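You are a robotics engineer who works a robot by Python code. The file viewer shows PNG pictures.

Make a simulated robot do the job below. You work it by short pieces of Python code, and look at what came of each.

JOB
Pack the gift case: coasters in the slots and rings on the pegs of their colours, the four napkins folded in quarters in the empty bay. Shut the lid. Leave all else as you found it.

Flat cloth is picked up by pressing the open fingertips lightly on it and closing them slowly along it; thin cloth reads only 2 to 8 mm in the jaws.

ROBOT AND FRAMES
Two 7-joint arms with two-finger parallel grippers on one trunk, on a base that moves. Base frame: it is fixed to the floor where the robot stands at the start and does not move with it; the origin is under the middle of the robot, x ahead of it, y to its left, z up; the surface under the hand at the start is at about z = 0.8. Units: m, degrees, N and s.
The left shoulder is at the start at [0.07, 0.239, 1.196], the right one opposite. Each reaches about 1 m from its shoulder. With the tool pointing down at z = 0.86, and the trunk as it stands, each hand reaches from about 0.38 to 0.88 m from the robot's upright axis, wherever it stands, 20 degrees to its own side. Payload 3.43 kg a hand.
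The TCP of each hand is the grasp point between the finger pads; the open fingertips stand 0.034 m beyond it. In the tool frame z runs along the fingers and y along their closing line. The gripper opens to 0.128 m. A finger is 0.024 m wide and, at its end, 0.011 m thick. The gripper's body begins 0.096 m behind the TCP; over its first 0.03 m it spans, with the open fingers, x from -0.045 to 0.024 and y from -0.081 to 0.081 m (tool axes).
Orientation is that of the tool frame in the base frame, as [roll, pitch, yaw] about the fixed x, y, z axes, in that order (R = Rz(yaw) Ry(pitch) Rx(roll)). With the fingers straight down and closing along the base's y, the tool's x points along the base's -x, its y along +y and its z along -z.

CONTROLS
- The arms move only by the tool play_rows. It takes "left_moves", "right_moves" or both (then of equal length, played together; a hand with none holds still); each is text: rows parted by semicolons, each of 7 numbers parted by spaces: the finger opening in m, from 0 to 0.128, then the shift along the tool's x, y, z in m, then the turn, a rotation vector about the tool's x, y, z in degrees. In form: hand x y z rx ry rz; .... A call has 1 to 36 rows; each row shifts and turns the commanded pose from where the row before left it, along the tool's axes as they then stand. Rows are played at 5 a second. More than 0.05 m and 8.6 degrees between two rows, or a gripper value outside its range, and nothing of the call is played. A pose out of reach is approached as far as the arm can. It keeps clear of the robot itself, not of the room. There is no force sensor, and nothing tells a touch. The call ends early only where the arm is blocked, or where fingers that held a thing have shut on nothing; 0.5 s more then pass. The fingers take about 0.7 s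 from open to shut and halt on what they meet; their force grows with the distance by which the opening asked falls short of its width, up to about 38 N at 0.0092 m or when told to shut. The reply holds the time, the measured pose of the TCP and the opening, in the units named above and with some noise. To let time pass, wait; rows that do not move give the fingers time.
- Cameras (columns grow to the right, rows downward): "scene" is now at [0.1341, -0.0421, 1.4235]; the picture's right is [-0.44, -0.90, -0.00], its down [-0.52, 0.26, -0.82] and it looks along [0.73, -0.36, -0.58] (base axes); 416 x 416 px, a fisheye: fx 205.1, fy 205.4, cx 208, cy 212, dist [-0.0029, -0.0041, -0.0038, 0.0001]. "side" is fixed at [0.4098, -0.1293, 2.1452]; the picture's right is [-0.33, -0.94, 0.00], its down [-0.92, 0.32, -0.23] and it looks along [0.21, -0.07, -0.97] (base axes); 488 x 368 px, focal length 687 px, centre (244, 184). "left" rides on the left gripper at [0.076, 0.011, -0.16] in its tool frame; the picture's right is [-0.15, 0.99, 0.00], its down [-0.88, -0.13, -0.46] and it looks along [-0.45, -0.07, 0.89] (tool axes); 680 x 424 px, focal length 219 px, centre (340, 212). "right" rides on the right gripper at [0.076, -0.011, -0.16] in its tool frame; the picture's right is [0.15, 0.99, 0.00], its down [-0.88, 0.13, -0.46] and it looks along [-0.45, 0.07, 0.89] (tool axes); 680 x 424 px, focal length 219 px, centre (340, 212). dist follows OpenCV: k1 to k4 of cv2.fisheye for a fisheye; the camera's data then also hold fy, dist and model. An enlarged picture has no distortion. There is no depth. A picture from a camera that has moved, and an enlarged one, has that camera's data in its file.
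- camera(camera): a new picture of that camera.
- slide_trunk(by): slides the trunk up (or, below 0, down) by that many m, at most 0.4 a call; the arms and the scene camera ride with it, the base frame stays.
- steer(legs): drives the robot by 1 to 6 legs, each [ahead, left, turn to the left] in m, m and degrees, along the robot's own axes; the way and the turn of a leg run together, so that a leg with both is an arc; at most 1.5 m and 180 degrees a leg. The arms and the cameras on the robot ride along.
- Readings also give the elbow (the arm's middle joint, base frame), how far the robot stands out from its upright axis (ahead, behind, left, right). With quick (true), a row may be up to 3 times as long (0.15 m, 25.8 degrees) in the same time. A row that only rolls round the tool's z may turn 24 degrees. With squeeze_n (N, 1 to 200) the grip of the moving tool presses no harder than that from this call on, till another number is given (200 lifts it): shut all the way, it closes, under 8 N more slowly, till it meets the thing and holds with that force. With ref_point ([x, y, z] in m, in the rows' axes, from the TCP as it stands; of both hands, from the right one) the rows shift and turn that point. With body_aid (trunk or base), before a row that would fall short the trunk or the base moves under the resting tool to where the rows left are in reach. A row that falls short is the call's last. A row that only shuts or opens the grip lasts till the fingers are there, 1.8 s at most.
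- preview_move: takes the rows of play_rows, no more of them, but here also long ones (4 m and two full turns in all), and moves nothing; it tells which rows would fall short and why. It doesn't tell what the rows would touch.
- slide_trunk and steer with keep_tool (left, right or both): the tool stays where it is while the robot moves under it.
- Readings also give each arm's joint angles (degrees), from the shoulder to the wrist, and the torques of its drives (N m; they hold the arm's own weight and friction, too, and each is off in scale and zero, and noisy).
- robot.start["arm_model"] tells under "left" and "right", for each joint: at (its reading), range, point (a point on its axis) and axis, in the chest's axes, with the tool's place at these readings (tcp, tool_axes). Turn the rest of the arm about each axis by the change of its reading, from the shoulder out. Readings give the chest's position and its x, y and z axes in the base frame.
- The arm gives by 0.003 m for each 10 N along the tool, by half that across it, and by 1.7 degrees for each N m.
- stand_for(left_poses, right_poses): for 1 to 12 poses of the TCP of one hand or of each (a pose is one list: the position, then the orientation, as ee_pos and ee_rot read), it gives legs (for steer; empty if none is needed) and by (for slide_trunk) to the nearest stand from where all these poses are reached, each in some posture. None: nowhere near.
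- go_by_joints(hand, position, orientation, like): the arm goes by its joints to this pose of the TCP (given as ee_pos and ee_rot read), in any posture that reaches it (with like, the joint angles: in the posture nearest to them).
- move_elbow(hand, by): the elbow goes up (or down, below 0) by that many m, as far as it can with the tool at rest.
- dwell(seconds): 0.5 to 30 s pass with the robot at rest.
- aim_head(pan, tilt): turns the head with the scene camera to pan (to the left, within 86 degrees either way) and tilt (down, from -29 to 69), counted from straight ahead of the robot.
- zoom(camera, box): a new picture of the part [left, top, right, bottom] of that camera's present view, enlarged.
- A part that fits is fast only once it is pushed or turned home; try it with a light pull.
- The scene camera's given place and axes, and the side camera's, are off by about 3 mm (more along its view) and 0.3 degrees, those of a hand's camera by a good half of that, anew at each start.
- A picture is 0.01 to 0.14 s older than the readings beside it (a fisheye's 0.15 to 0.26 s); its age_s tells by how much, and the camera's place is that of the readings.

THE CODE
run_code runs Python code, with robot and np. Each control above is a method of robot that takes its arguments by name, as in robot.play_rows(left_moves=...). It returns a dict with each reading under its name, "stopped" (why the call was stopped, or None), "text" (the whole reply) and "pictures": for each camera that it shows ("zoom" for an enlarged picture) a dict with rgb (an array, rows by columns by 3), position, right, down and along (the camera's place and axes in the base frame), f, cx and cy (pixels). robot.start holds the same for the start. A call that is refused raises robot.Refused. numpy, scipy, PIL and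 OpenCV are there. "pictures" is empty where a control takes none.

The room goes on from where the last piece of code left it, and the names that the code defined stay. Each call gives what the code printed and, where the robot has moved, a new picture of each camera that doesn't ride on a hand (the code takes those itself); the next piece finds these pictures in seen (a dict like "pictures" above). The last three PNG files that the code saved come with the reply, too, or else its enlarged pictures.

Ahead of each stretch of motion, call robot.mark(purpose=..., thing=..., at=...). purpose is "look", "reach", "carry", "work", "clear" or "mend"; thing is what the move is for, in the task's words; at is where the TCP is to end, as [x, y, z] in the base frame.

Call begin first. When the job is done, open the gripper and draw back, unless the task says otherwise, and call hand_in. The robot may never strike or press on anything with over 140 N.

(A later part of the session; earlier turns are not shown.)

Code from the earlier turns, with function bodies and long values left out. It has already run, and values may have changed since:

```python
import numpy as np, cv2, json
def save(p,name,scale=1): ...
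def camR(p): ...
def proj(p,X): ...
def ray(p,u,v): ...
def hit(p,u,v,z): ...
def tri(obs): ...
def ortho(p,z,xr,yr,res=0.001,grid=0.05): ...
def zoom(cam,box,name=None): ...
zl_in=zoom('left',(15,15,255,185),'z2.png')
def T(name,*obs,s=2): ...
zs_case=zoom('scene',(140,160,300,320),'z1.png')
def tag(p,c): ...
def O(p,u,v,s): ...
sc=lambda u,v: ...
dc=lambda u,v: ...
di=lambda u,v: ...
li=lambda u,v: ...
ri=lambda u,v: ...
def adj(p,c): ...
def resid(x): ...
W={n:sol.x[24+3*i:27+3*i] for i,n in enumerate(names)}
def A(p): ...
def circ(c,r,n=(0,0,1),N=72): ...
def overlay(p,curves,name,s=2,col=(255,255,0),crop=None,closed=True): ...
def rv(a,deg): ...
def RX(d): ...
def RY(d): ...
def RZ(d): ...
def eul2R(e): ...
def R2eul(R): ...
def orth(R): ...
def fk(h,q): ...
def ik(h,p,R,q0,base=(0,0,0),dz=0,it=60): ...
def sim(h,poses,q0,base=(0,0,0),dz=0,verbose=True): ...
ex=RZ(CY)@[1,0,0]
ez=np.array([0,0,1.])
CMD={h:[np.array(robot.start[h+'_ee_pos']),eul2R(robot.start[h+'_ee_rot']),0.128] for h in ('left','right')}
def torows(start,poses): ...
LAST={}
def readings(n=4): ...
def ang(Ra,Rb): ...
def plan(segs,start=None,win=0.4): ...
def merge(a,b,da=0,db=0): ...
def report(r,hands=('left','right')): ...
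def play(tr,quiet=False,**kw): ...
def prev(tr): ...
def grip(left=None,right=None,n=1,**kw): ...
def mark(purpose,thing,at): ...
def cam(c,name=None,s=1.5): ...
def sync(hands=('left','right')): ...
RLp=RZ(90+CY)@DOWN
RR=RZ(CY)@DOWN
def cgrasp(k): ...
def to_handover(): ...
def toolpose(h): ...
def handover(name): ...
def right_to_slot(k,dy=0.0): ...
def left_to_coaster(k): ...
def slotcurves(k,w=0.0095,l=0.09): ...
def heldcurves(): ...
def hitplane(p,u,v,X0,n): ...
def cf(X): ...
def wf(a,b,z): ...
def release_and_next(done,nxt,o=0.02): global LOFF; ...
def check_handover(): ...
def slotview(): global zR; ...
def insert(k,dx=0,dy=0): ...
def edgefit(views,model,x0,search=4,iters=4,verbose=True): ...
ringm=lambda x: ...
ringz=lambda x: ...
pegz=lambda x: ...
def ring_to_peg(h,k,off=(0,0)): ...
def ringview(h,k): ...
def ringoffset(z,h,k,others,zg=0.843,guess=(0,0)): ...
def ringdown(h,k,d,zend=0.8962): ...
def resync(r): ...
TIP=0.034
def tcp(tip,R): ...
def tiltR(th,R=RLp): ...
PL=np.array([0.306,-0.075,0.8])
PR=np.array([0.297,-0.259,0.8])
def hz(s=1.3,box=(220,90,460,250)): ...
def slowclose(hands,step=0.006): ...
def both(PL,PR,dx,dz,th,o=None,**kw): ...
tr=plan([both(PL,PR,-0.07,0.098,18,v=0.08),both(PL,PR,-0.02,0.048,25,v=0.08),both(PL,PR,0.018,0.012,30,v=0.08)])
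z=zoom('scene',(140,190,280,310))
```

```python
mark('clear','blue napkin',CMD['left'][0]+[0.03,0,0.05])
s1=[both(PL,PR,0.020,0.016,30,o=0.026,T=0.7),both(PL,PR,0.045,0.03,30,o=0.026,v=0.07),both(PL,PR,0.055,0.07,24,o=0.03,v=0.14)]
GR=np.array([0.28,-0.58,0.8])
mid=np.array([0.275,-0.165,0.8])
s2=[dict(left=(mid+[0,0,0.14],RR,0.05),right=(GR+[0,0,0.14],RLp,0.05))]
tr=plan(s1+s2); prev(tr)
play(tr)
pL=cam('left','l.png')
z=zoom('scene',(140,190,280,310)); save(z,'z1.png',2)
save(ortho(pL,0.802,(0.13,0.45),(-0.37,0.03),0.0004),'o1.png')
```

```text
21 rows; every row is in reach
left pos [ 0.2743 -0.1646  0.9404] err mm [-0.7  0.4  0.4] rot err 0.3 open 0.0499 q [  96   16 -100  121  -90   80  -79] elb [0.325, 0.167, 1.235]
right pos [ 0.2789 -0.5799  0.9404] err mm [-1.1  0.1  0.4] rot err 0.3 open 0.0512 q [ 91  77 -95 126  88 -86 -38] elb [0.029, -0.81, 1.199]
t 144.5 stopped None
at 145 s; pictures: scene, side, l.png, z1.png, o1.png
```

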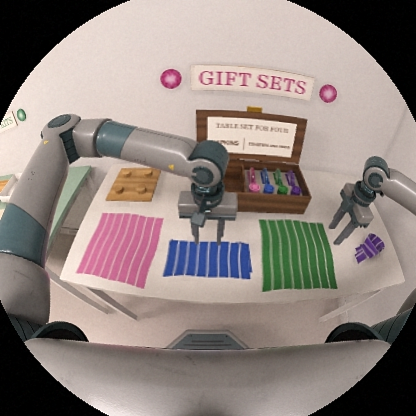

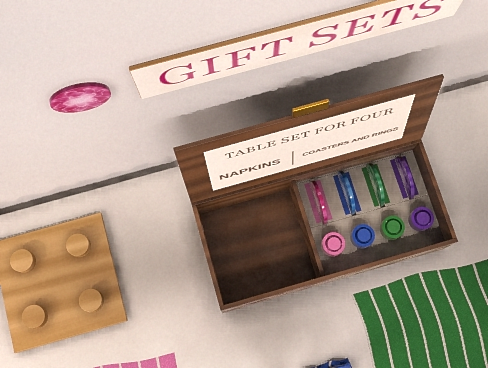

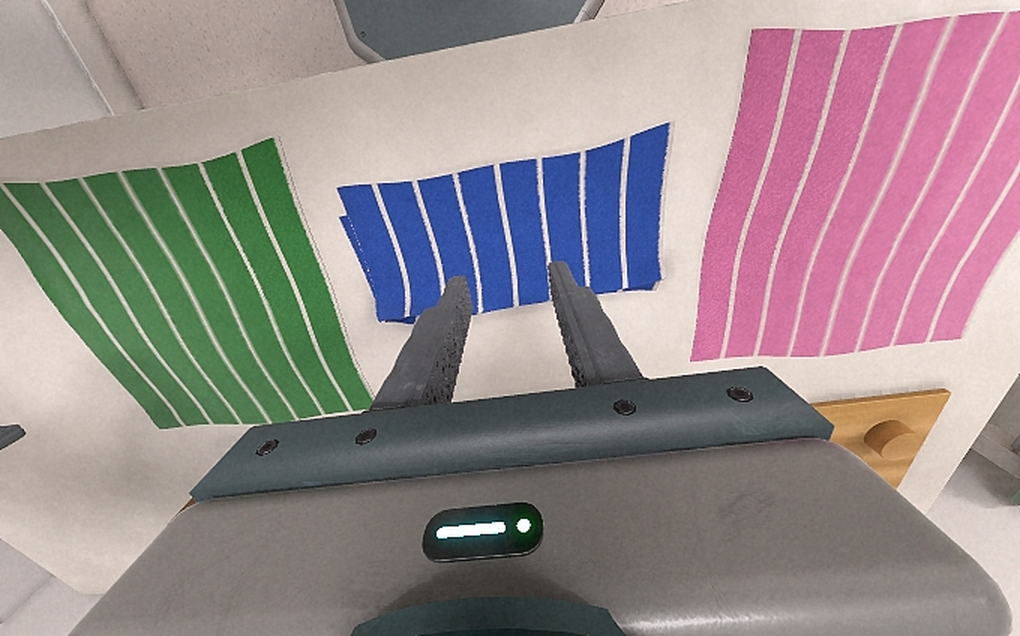

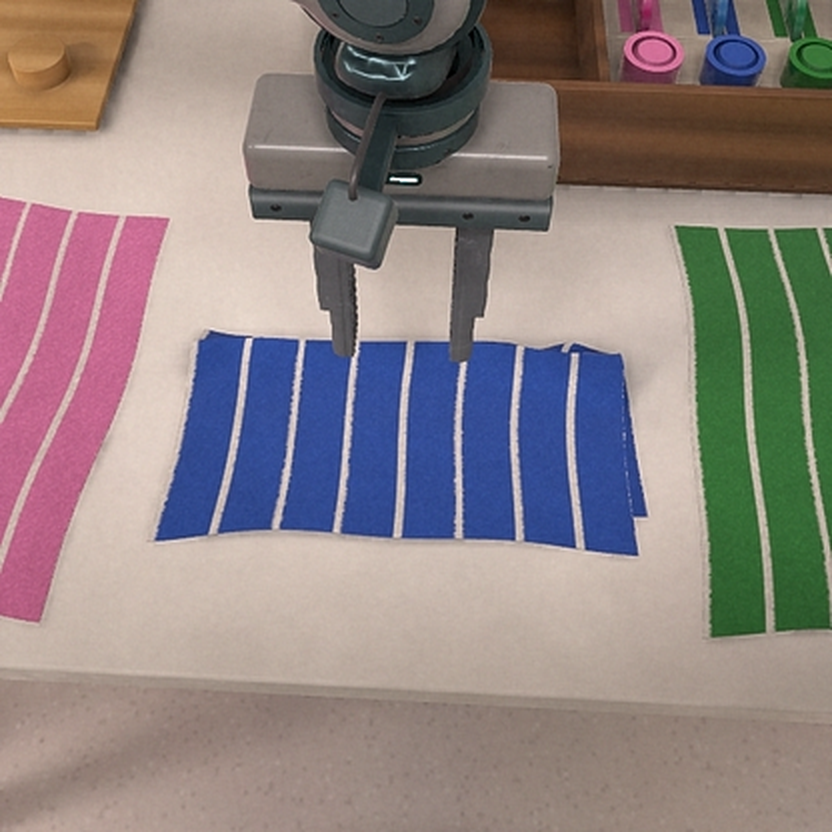

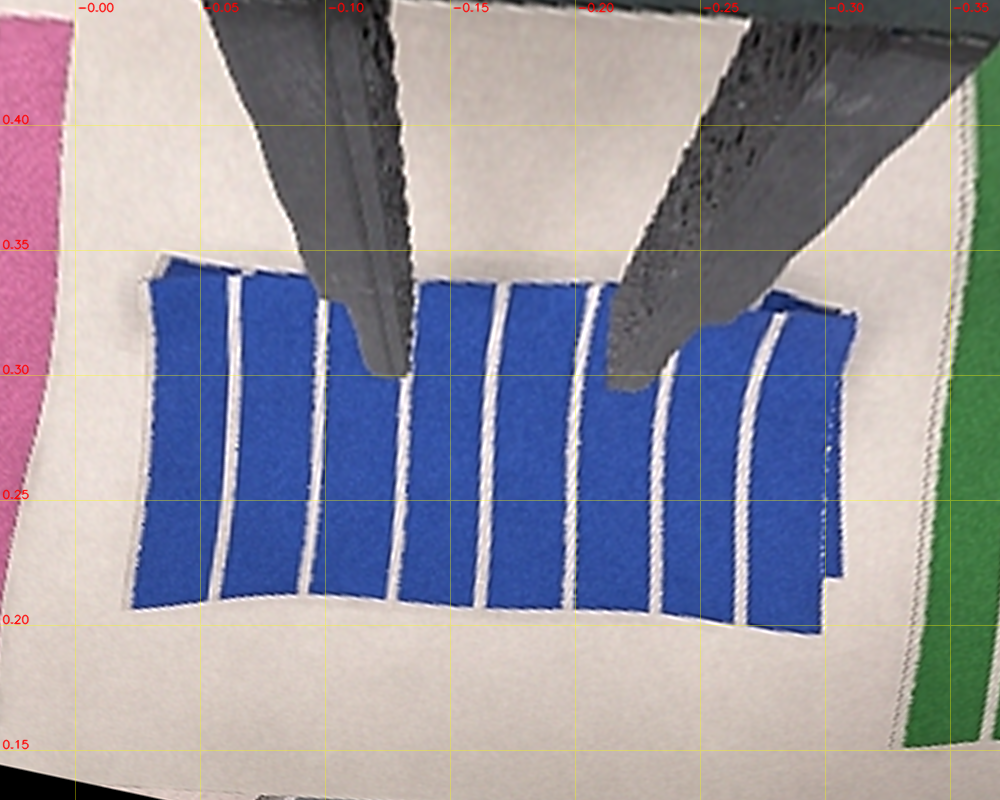

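```python
pR=cam('right','r.png')
zl=zoom('left',(210,100,340,230)); save(zl,'z1.png',1.8)
print(proj(pR,[0.33,-0.3,0.81]))
for nm,(u1,v1),(u2,v2) in (('mid stripe',(411,342),(517,306)),('right corner',(622,353),(378,319)),('left',(250,338),(627,288))):
    print(nm,tri([(z,u1/2,v1/2),(pL,u2/1.5,v2/1.5)]))
```

```text
[300.85742128 306.11094464]
mid stripe (array([ 0.33422147, -0.16937219,  0.80568928]), array([0.0011, 0.0011]))
right corner (array([ 0.31115258, -0.29847776,  0.82761343]), array([0.0004, 0.0004]))
left (array([ 0.33808352, -0.06338938,  0.80497098]), array([0.0005, 0.0005]))
at 145 s; pictures: r.png, z1.png
```

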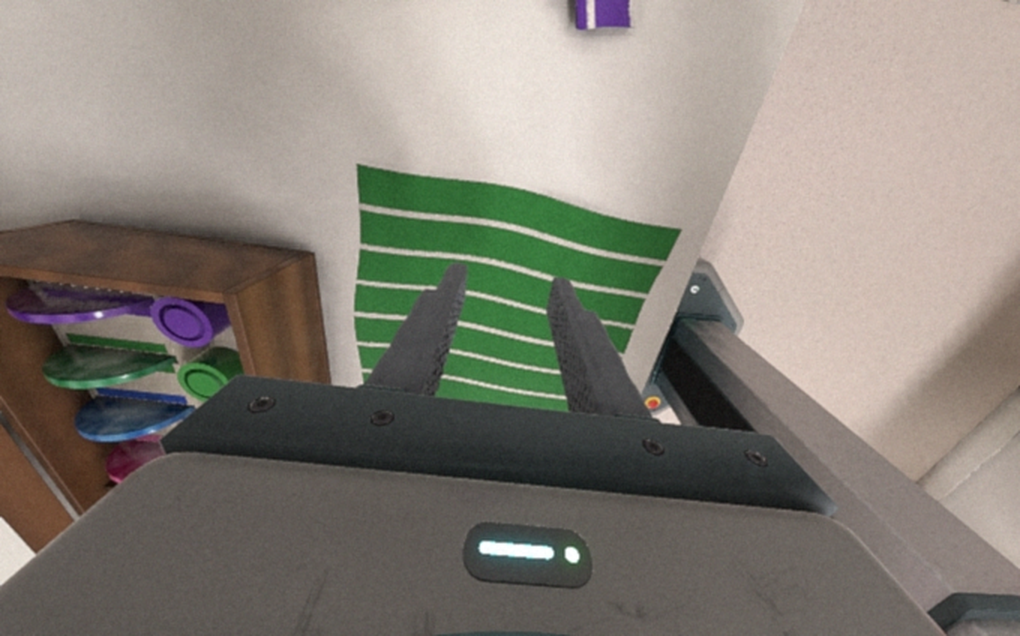

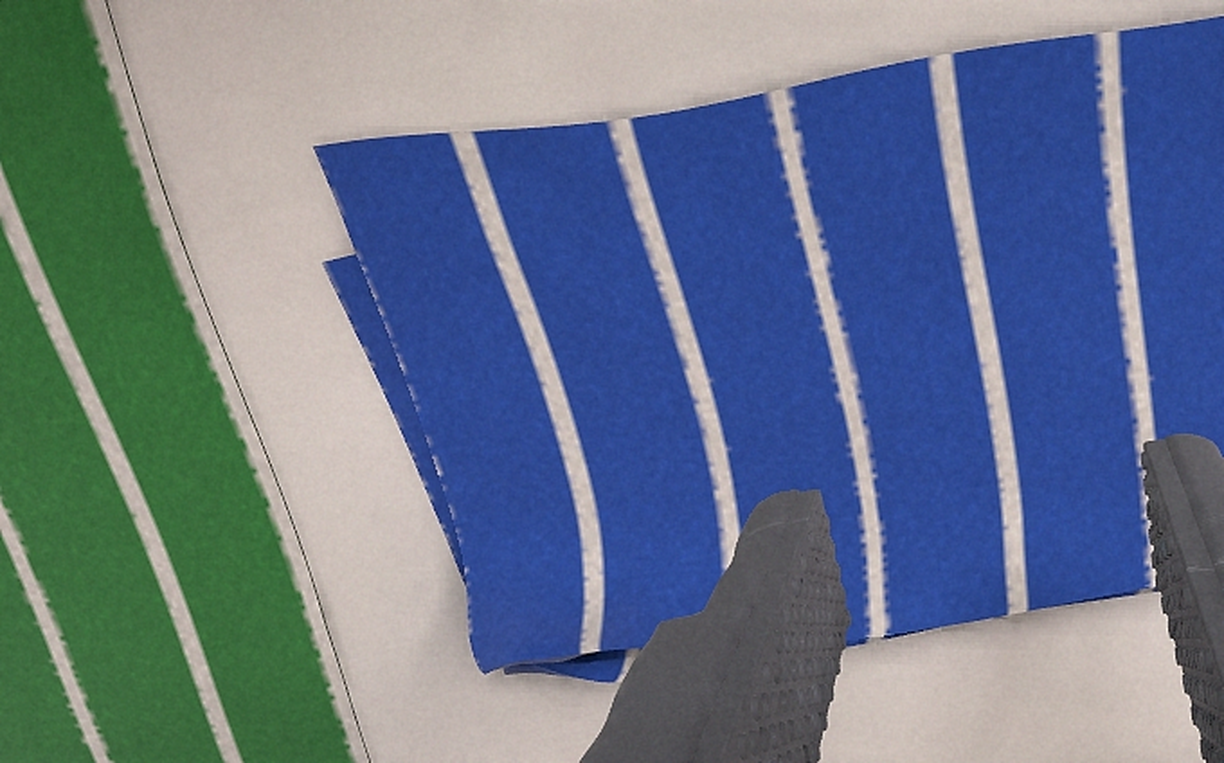

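```python
def slowclose(hands,step=0.005,dz=-0.00006):
    o0=max(CMD[h][2] for h in hands); n=int(np.ceil((o0-0.01)/step))
    tr={}
    for h in hands:
        os_=list(np.linspace(CMD[h][2],0.013,n)[1:])+[0.0,0.0]
        tr[h]=[(CMD[h][0]+[0,0,dz*(i+1)],CMD[h][1],o) for i,o in enumerate(os_)]
    return play(tr,squeeze_n=200)
M=np.array([0.272,-0.165,0.8])
mark('reach','blue napkin',[*M[:2],0.8345])
play(plan([dict(left=([*M[:2],0.852],RR,0.05),v=0.18),dict(left=([*M[:2],0.8345],),v=0.04)]))
mark('work','blue napkin',CMD['left'][0])
slowclose(['left'])
pL=cam('left'); zl=zoom('left',(190,40,490,260)); save(zl,'l.png',1.6)
z=zoom('scene',(140,190,280,310)); save(z,'z1.png',2)
```

```text
left pos [ 0.2713 -0.1643  0.8361] err mm [-0.7  0.7  1.6] rot err 0.4 open 0.0499 q [  87   15 -107  119 -102   75  -78] elb [0.327, 0.159, 1.164]
t 146.2 stopped None
left pos [ 0.2713 -0.1645  0.8361] err mm [-0.7  0.5  2.1] rot err 0.2 open 0.0022 q [  87   15 -107  119 -102   76  -78] elb [0.327, 0.158, 1.164]
t 158.5 stopped None
at 159 s; pictures: scene, side, l.png, z1.png
```

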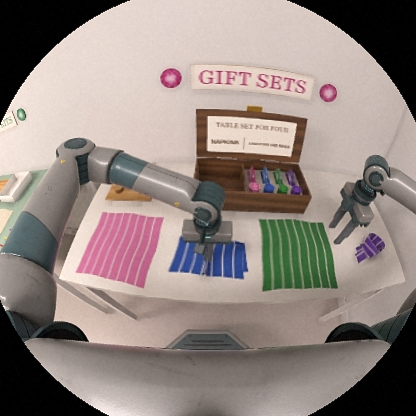

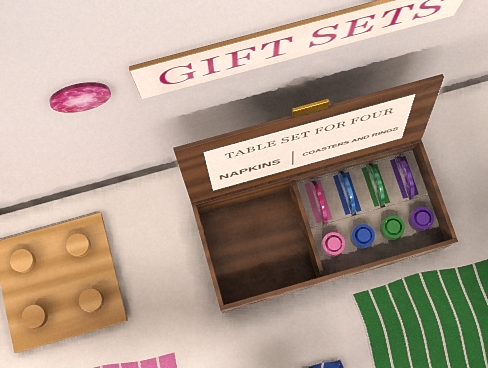

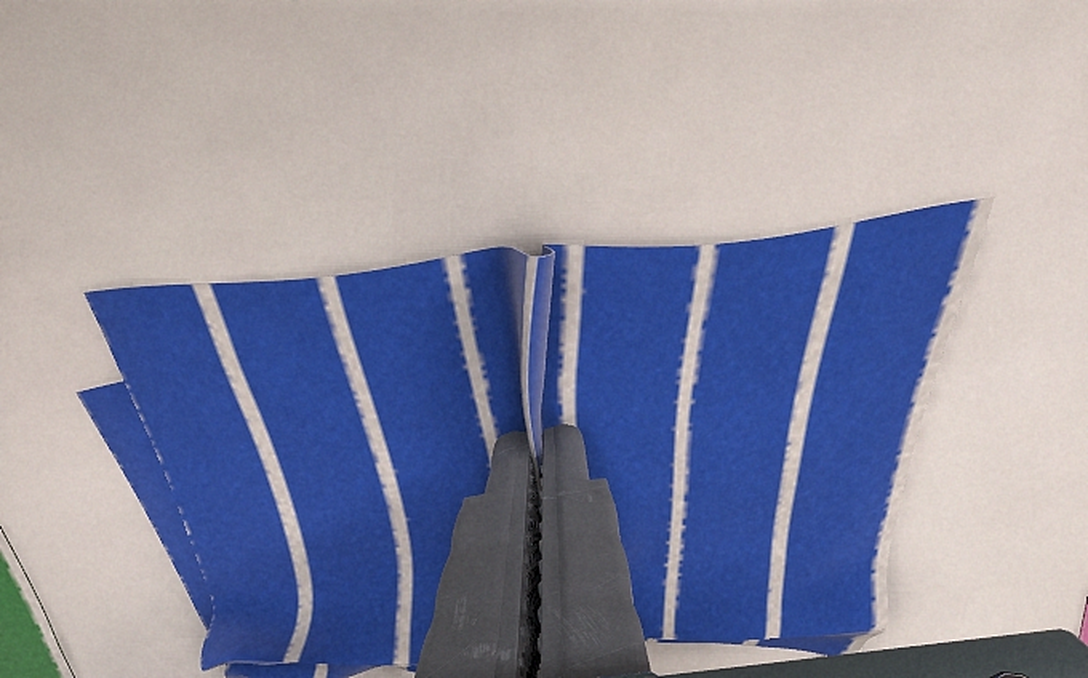

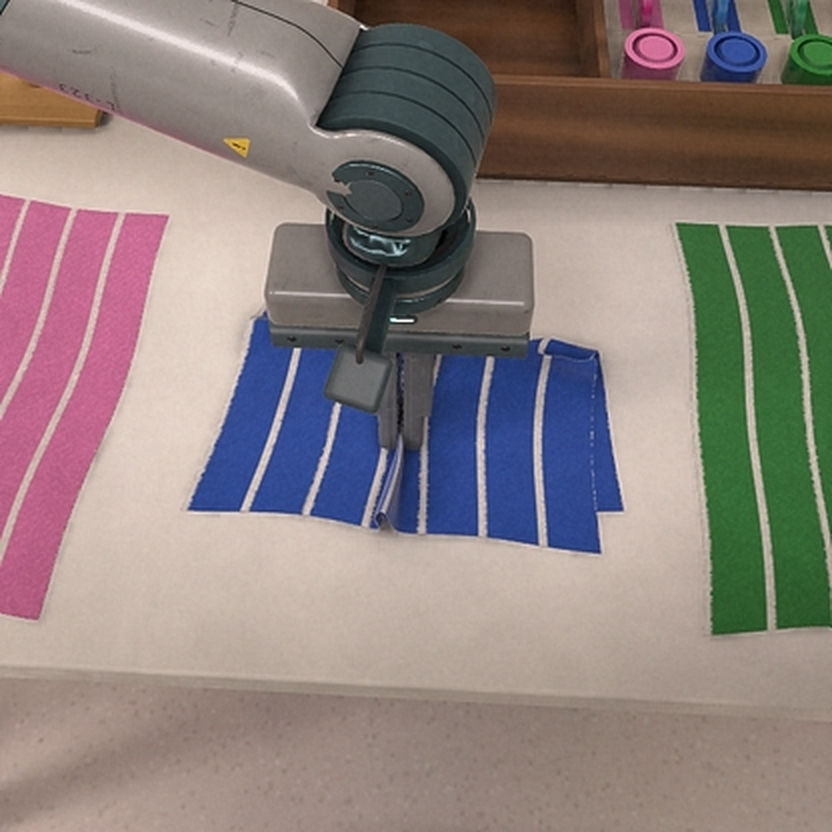

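```python
mark('carry','blue napkin',wf(0.1,0.39,0.86))
p=CMD['left'][0]
play(plan([dict(left=(p+[0,0,0.03],),v=0.07),dict(left=([p[0]+0.02,p[1],0.975],),v=0.12)]))
zl=zoom('left',(240,70,440,240)); save(zl,'l.png',1.6)
z=zoom('scene',(160,200,260,300)); save(z,'z1.png',2)
pR=cam('right'); print(proj(pR,CMD['left'][0]-[0,0,0.1]))
```

```text
left pos [ 0.2916 -0.1648  0.9755] err mm [-0.4  0.2  0.5] rot err 0.2 open 0.0022 q [ 98  17 -97 119 -85  82 -82] elb [0.322, 0.171, 1.257]
t 160.9 stopped None
[315.06650705 383.59096718]
at 162 s; pictures: scene, side, l.png, z1.png
```

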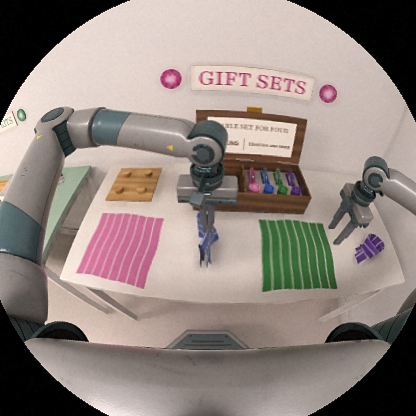

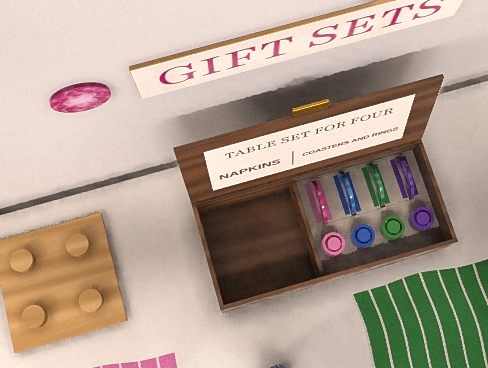

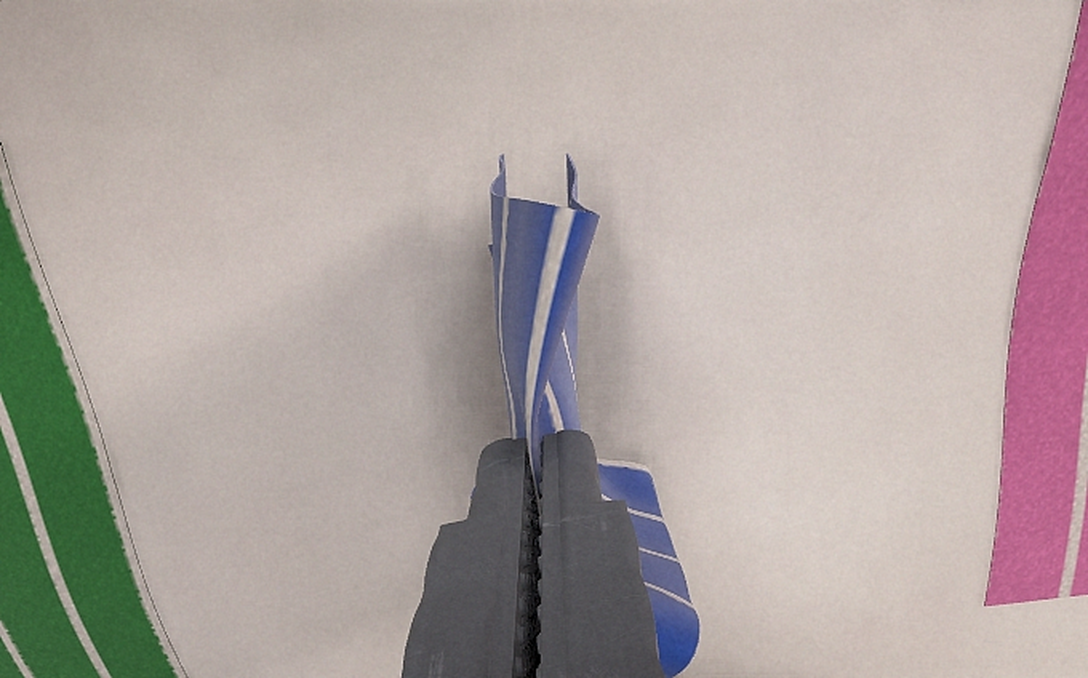

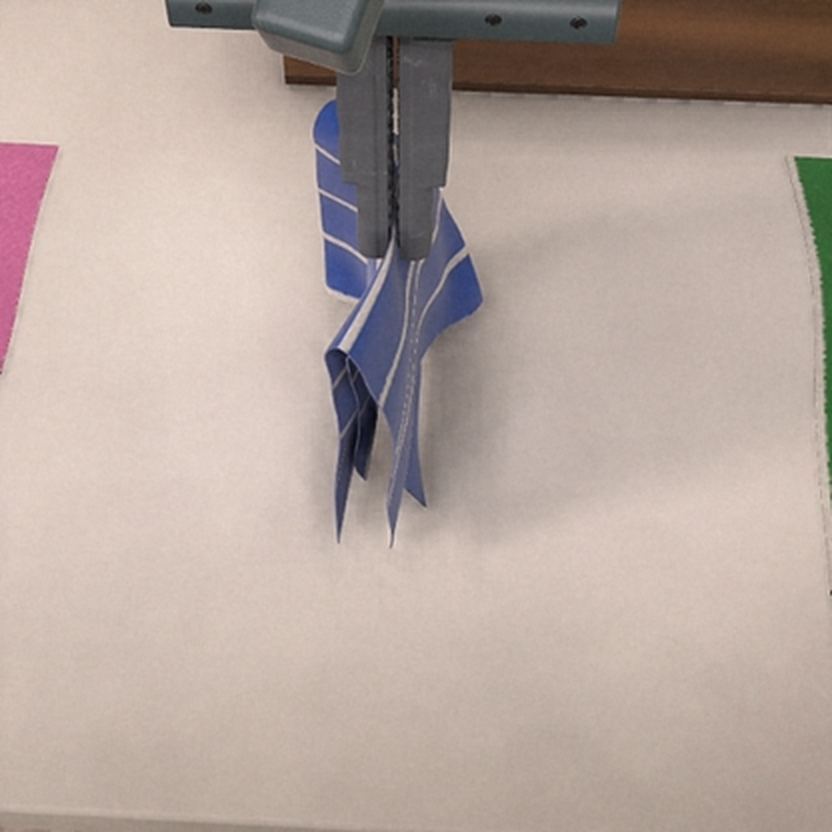

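```python
z=zoom('scene',(180,212,236,274)); save(z,'z1.png',2.4)
zd=zoom('side',(235,335,316,368)); save(zd,'z2.png',1.5)
zl2=zoom('left',(300,90,400,250)); save(zl2,'l.png',2)
```

```text
at 162 s; pictures: z1.png, z2.png, l.png
```

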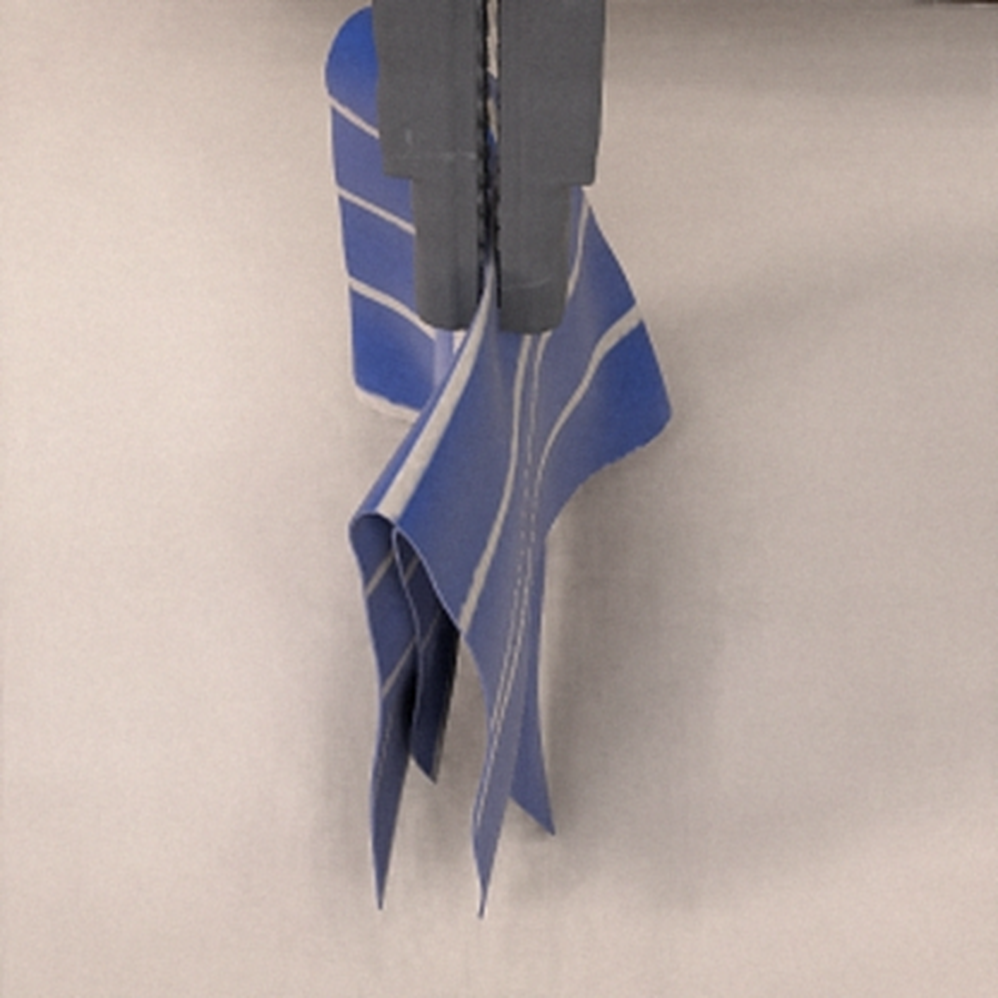

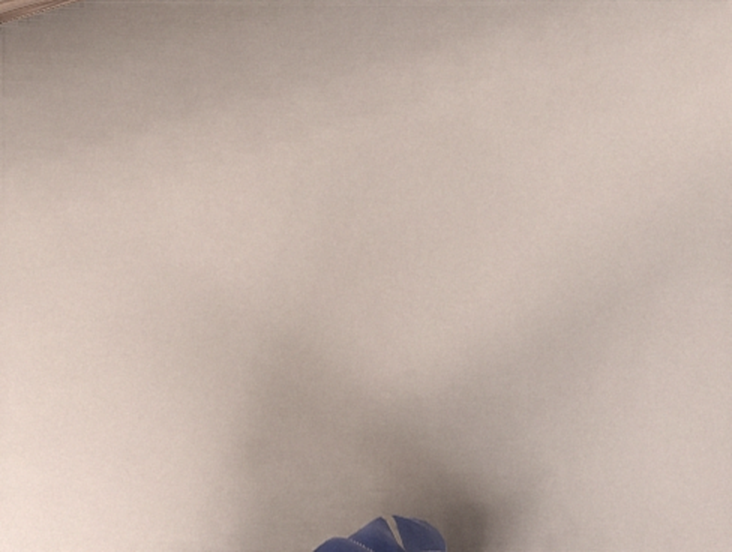

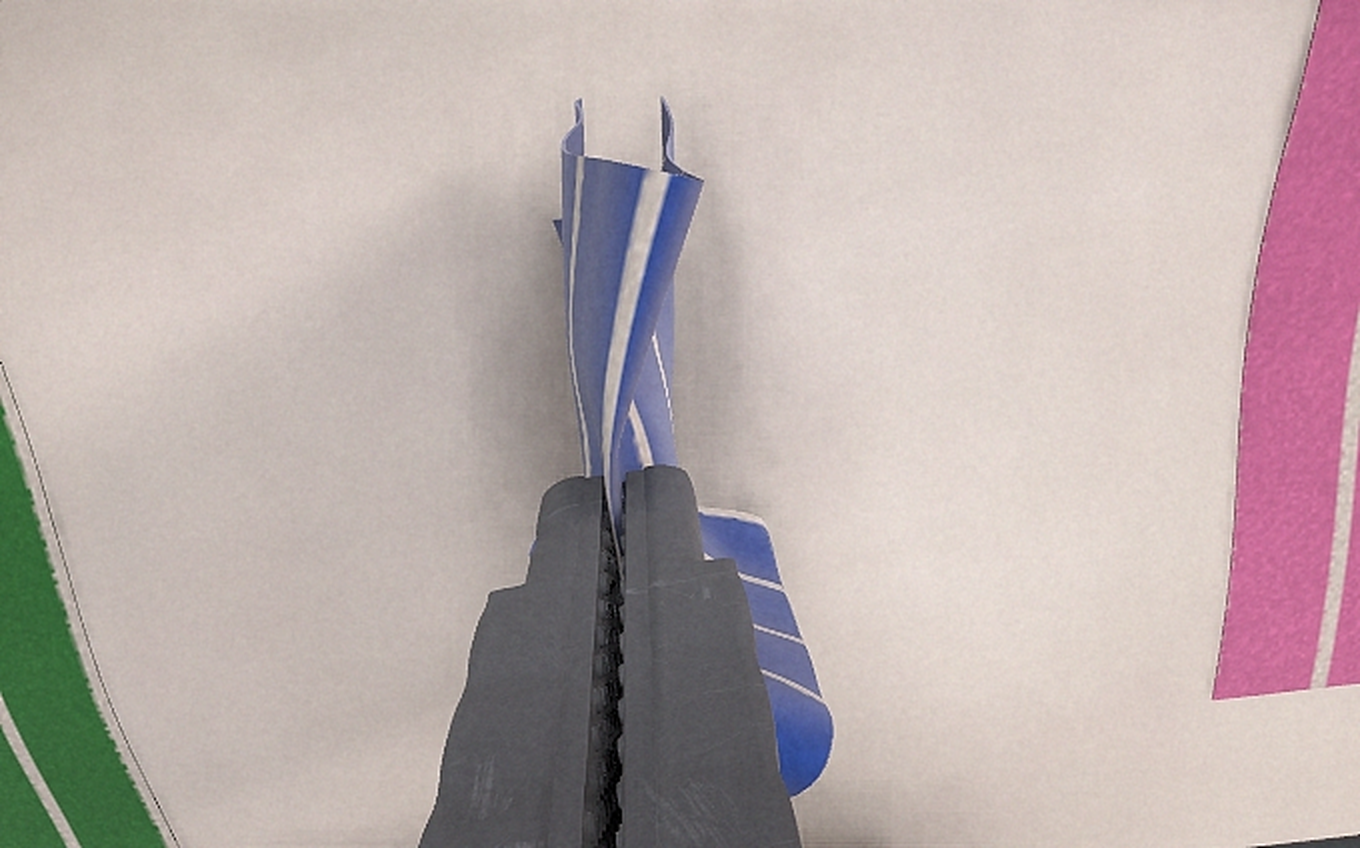

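```python
tipw=np.array(LAST['left_ee_pos'])-[0,0,TIP]
for nm,(u1,v1),(u2,v2) in (('outer L',(381,908),(662,97)),('outer R',(481,917),(579,98)),('inner R',(553,834),(554,221)),('far L bottom',(356,395),(764,521)),('near top',(378,515),(656,173)),('far L stripe',(328,95),(824,703))):
    X,res=tri([(z,u1/2.4,v1/2.4),(zl2,u2/2,v2/2)]); print(nm,np.round(X-tipw,3),res)
for n in ('box_fl_top','box_bl_top','div_back'): print(n,np.round(cf(W[n]),3))
print('bay floor', np.round(cf(tri([(A(zs_case),440/2.5,535/2.5),(A(zl_in),1204/2,676/2)])[0]),4))
```

```text
outer L [-0.064  0.024 -0.123] [0.0013 0.0013]
outer R [-0.069  0.004 -0.118] [0.0015 0.0015]
inner R [-0.04  -0.01  -0.142] [0.0016 0.0016]
far L bottom [ 0.048  0.031 -0.114] [0.0015 0.0015]
near top [-0.06   0.019  0.017] [0.0022 0.0022]
far L stripe [ 0.048  0.032 -0.011] [0.0016 0.0016]
box_fl_top [-0.     0.45   0.899]
box_bl_top [0.195 0.45  0.906]
div_back [0.196 0.254 0.88 ]
bay floor [0.198  0.2535 0.8053]
at 162 s; pictures: none, as the robot has not moved
```

```python
def bayR(th): return rv(ex,-th)@RR
def bay(a,b,z,th,o=None,**kw):
    R=bayR(th); return dict(left=(tcp(wf(a,b,z),R),R,o),**kw)
AX=0.107
tr=plan([bay(-0.10,0.36,1.06,5,v=0.18),bay(AX,0.305,1.058,10,v=0.16),bay(AX,0.298,0.99,10,v=0.08),bay(AX,0.272,0.958,10,v=0.06)])
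prev(tr)
play(tr)
zl=zoom('left',(200,60,480,260)); save(zl,'l.png',1.6)
z=zoom('scene',(185,140,275,225)); save(z,'z1.png',2)
zd=zoom('side',(180,160,350,320)); save(zd,'z2.png',1.8)
```

```text
21 rows; every row is in reach
left pos [ 0.5794 -0.2877  0.9919] err mm [-0.3 -0.   0.4] rot err 0.3 open 0.0022 q [  93   -9  -91   38  -80   84 -137] elb [0.323, -0.02, 1.217]
t 167.6 stopped None
at 168 s; pictures: scene, side, l.png, z1.png, z2.png
```

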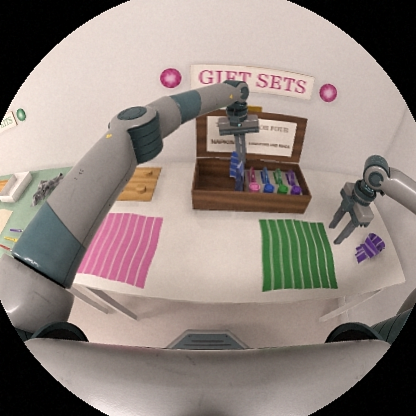

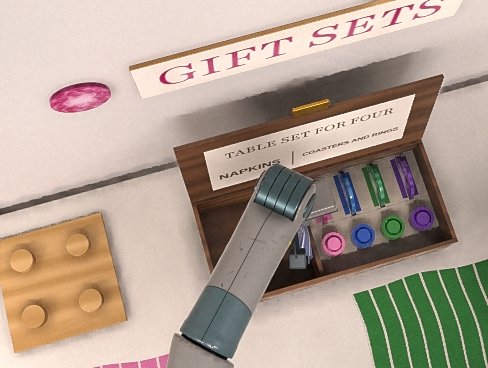

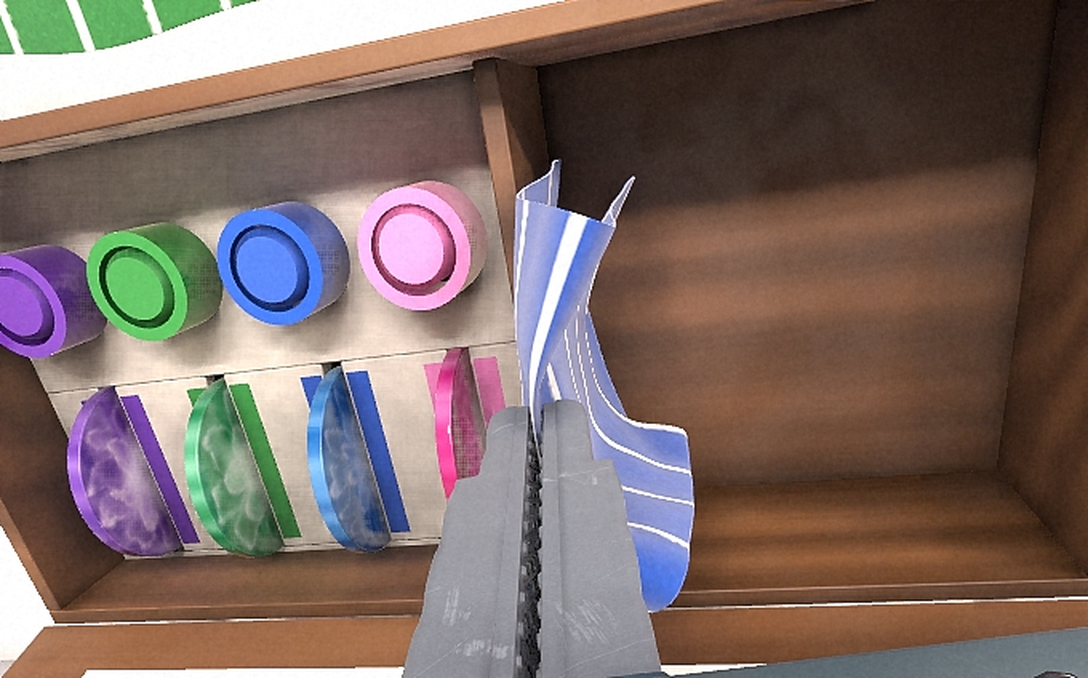

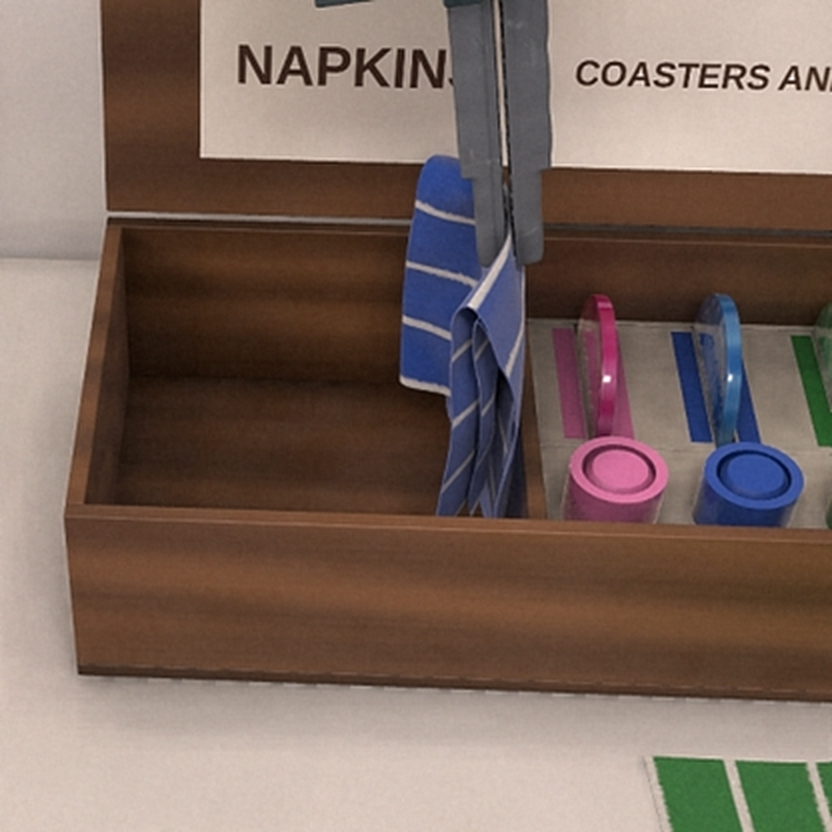

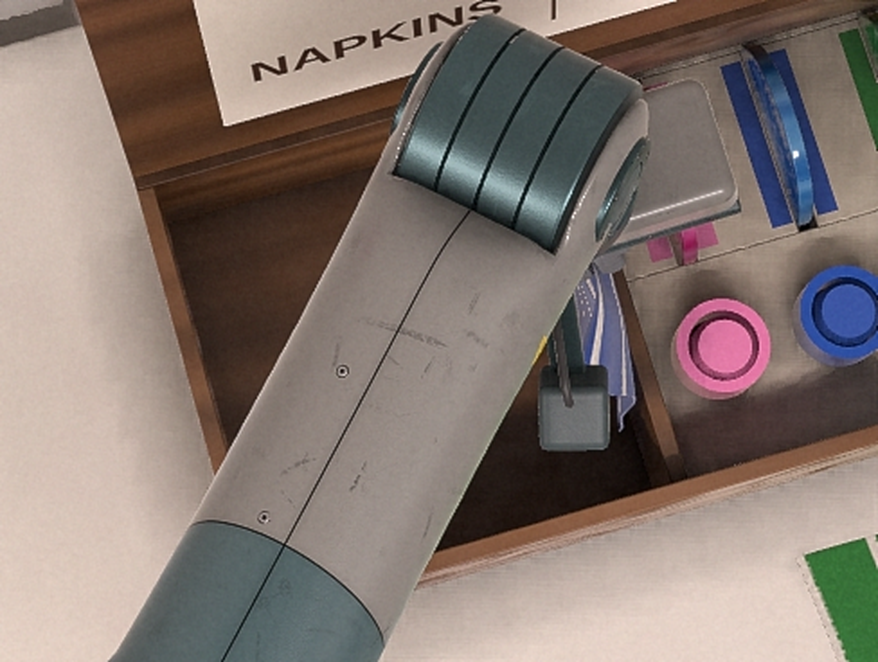

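```python
tr=plan([bay(0.113,0.276,0.935,10,v=0.06),bay(0.106,0.335,0.873,11,v=0.07),bay(0.098,0.388,0.824,12,v=0.07)])
prev(tr)
play(tr)
def bayviews():
    global zl,z,zd
    zl=zoom('left',(180,40,480,260)); save(zl,'l.png',1.6)
    z=zoom('scene',(185,140,275,225)); save(z,'z1.png',2)
    zd=zoom('side',(180,160,350,320)); save(zd,'z2.png',1.8)
bayviews()
```

```text
16 rows; every row is in reach
left pos [ 0.5757 -0.1704  0.8578] err mm [-1.8 -0.2  0.5] rot err 0.3 open 0.0022 q [  83    9  -95   57  -84   73 -136] elb [0.331, 0.11, 1.144]
t 171.4 stopped None
at 171 s; pictures: scene, side, l.png, z1.png, z2.png
```

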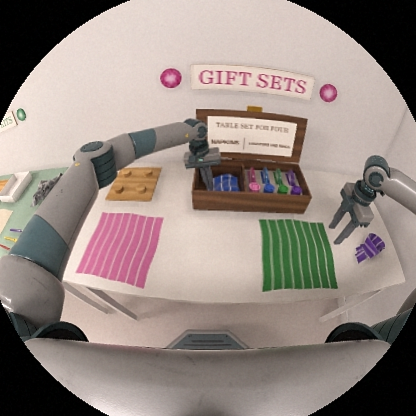

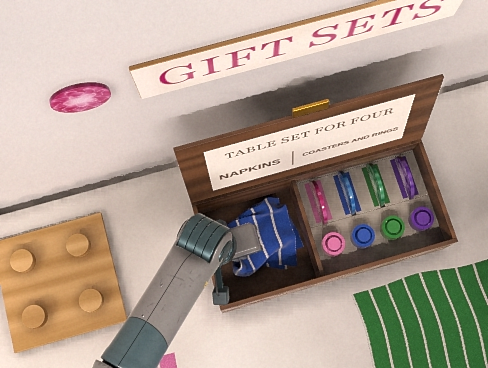

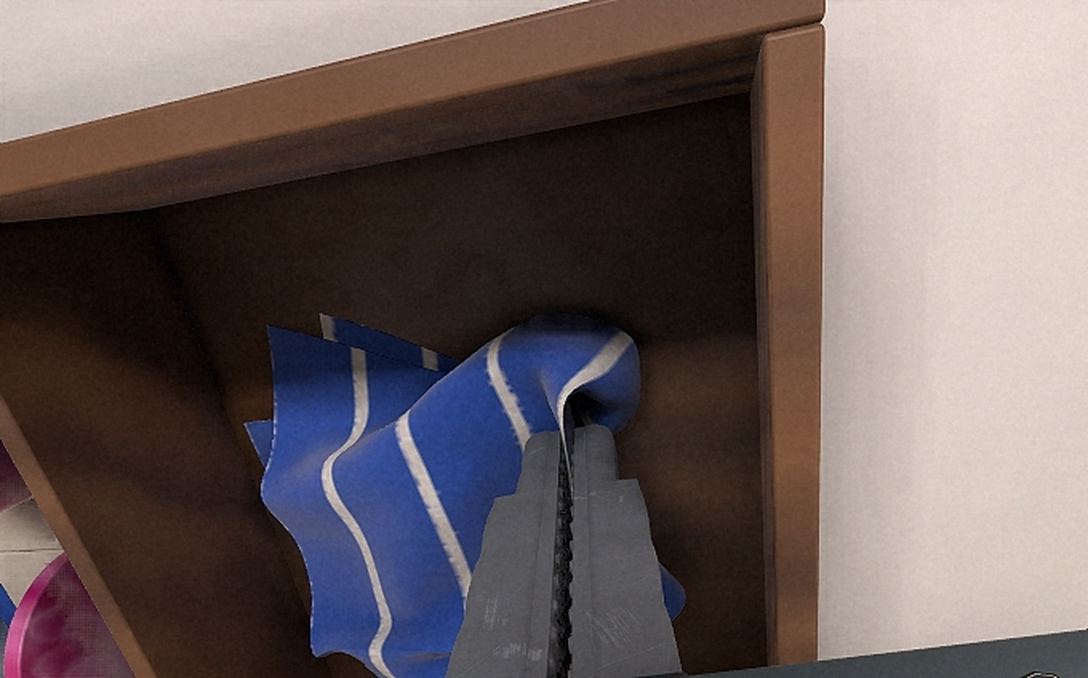

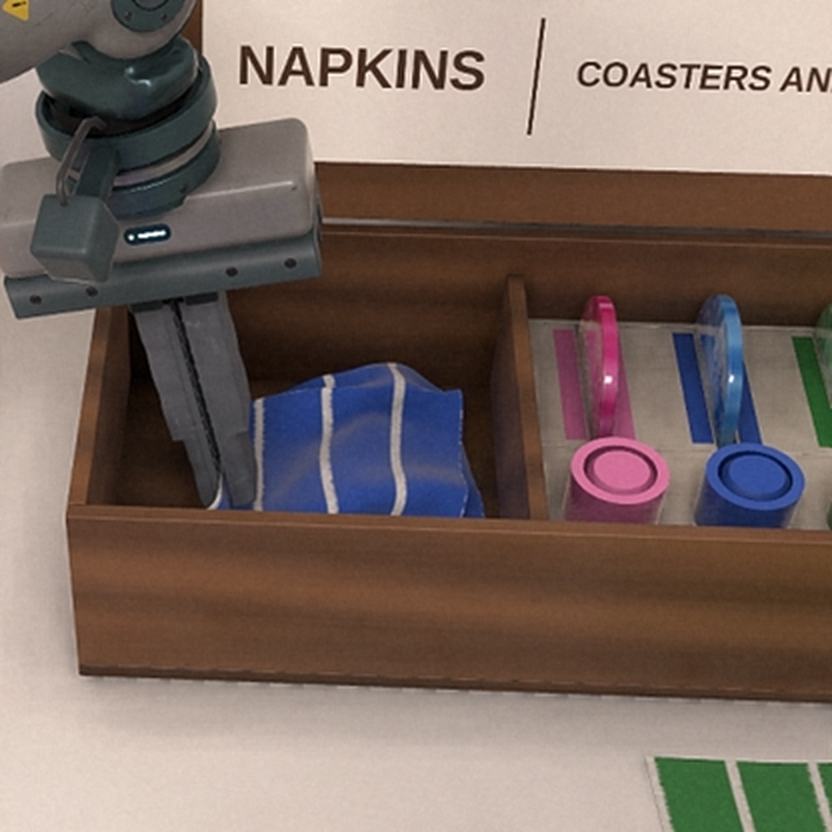

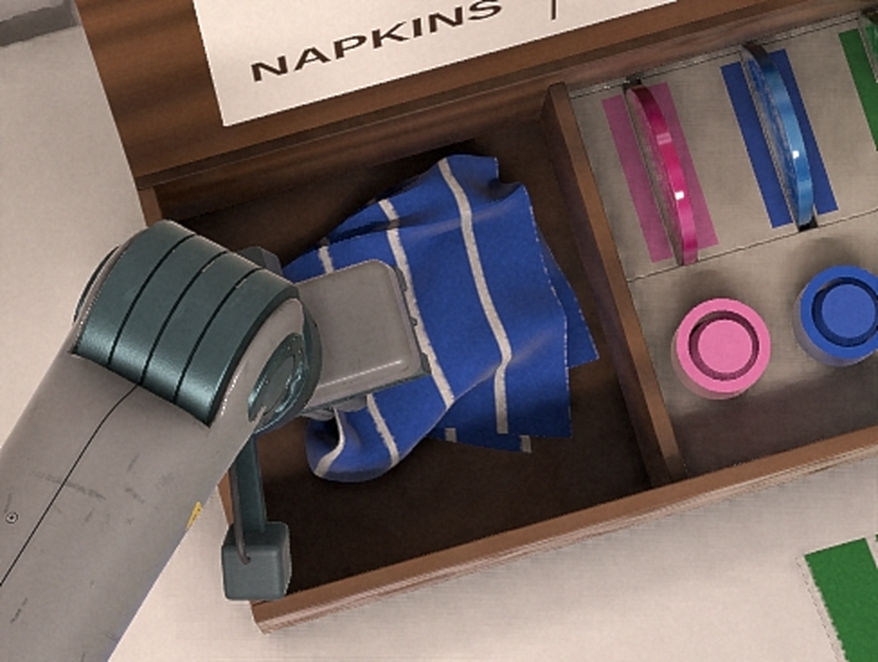

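```python
def bright(p,g=0.6):
    q=dict(p); q['rgb']=(255*(p['rgb']/255.)**g).astype(np.uint8); return q
zl=zoom('left',(240,120,380,250)); save(bright(zl),'l.png',2)
zd=zoom('side',(225,190,310,265)); save(bright(zd),'z2.png',2.2)
```

```text
at 171 s; pictures: l.png, z2.png
```

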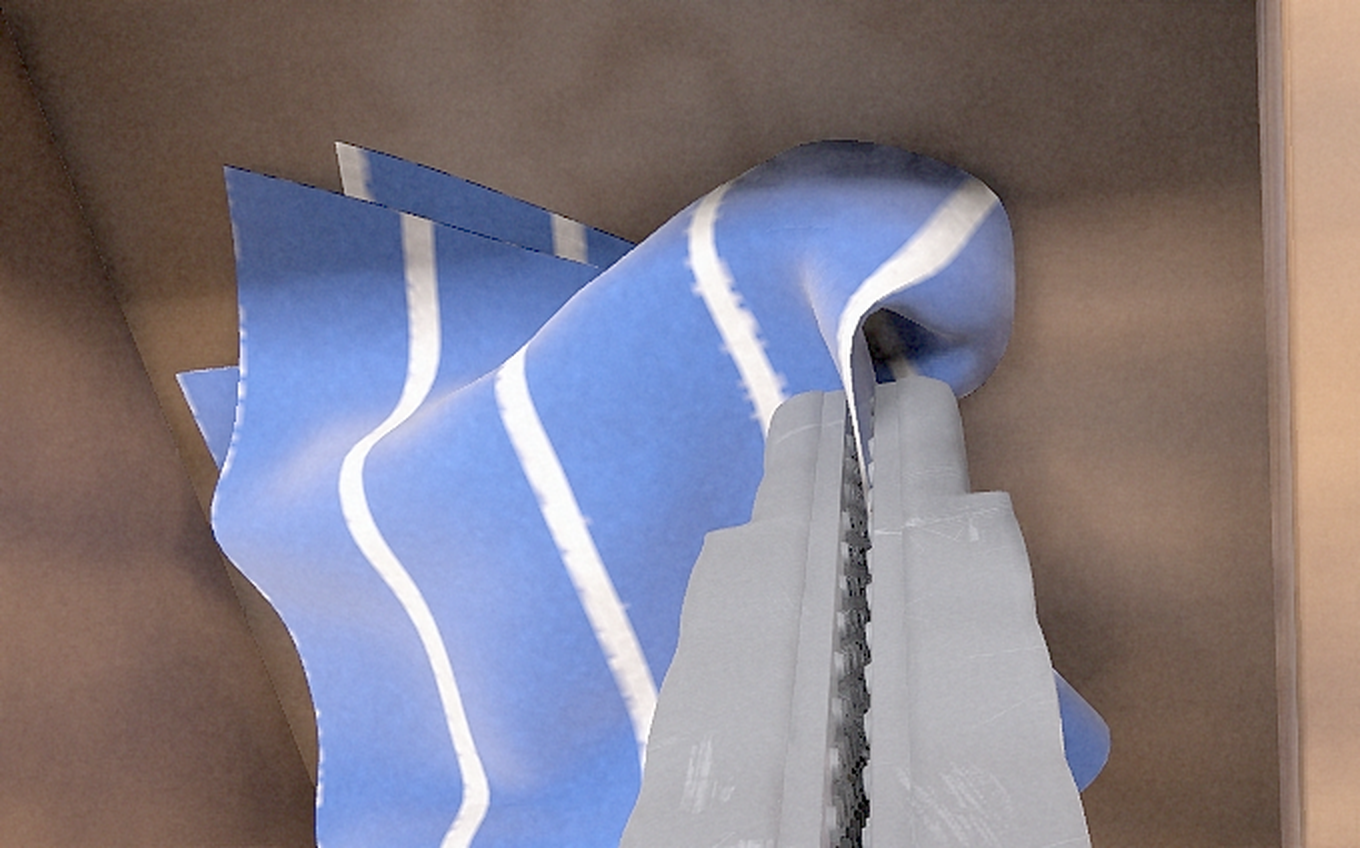

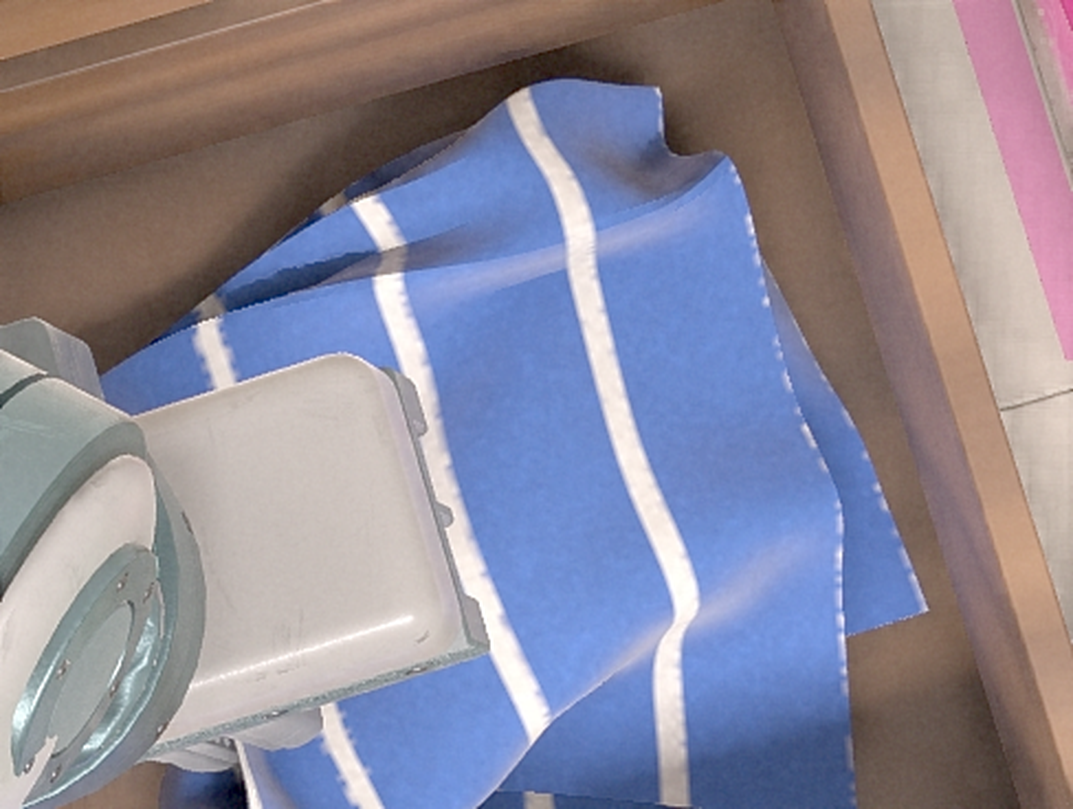

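```python
def gboxes(h,o):
    s=1 if h=='left' else -1; B=[]
    for g in (-1,1):
        y=sorted([g*o/2,g*(o/2+0.011)]); B.append(('tip',[-0.012,y[0],-0.003],[0.012,y[1],0.034]))
        y=sorted([g*o/2,g*(o/2+0.017)]); B.append(('finger',[-0.013,y[0],-0.096],[0.013,y[1],-0.003]))
    w=max(0.068,o/2+0.017)
    B.append(('body',[-0.04,-w,-0.142],[0.024,w,-0.096]))
    B.append(('block',[-0.062,-0.025,-0.158],[-0.03,0.025,-0.115]))
    B.append(('flange',[-0.045,-0.04,-0.195],[0.04,0.04,-0.142]))
    B.append(('wrist',[-0.048,-0.048,-0.28],[0.048,0.048,-0.195]))
    B.append(('cam',[0.06,s*0.011-0.018,-0.195],[0.108,s*0.011+0.018,-0.15]))
    return [(n,np.array(a),np.array(b)) for n,a,b in B]
def boxcurves(p,R,a,b):
    c=lambda i,j,k:p+R@np.array([(a,b)[i][0],(a,b)[j][1],(a,b)[k][2]])
    return [np.array([c(0,0,k),c(1,0,k),c(1,1,k),c(0,1,k)]) for k in (0,1)]+[np.array([c(i,j,0),c(i,j,1)]) for i in (0,1) for j in (0,1)]
def gcurves(h):
    p,R=toolpose(h); return [c for n,a,b in gboxes(h,LAST[h+'_opening']) for c in boxcurves(p,R,a,b)]
z1=zoom('scene',(325,150,405,245)); overlay(z1,gcurves('right'),'z1.png',2.4)
z2=tag(zoom('side',(150,190,290,320)),'side'); overlay(A(z2),gcurves('left'),'z2.png',2.2)
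```

```text
at 171 s; pictures: z1.png, z2.png
```

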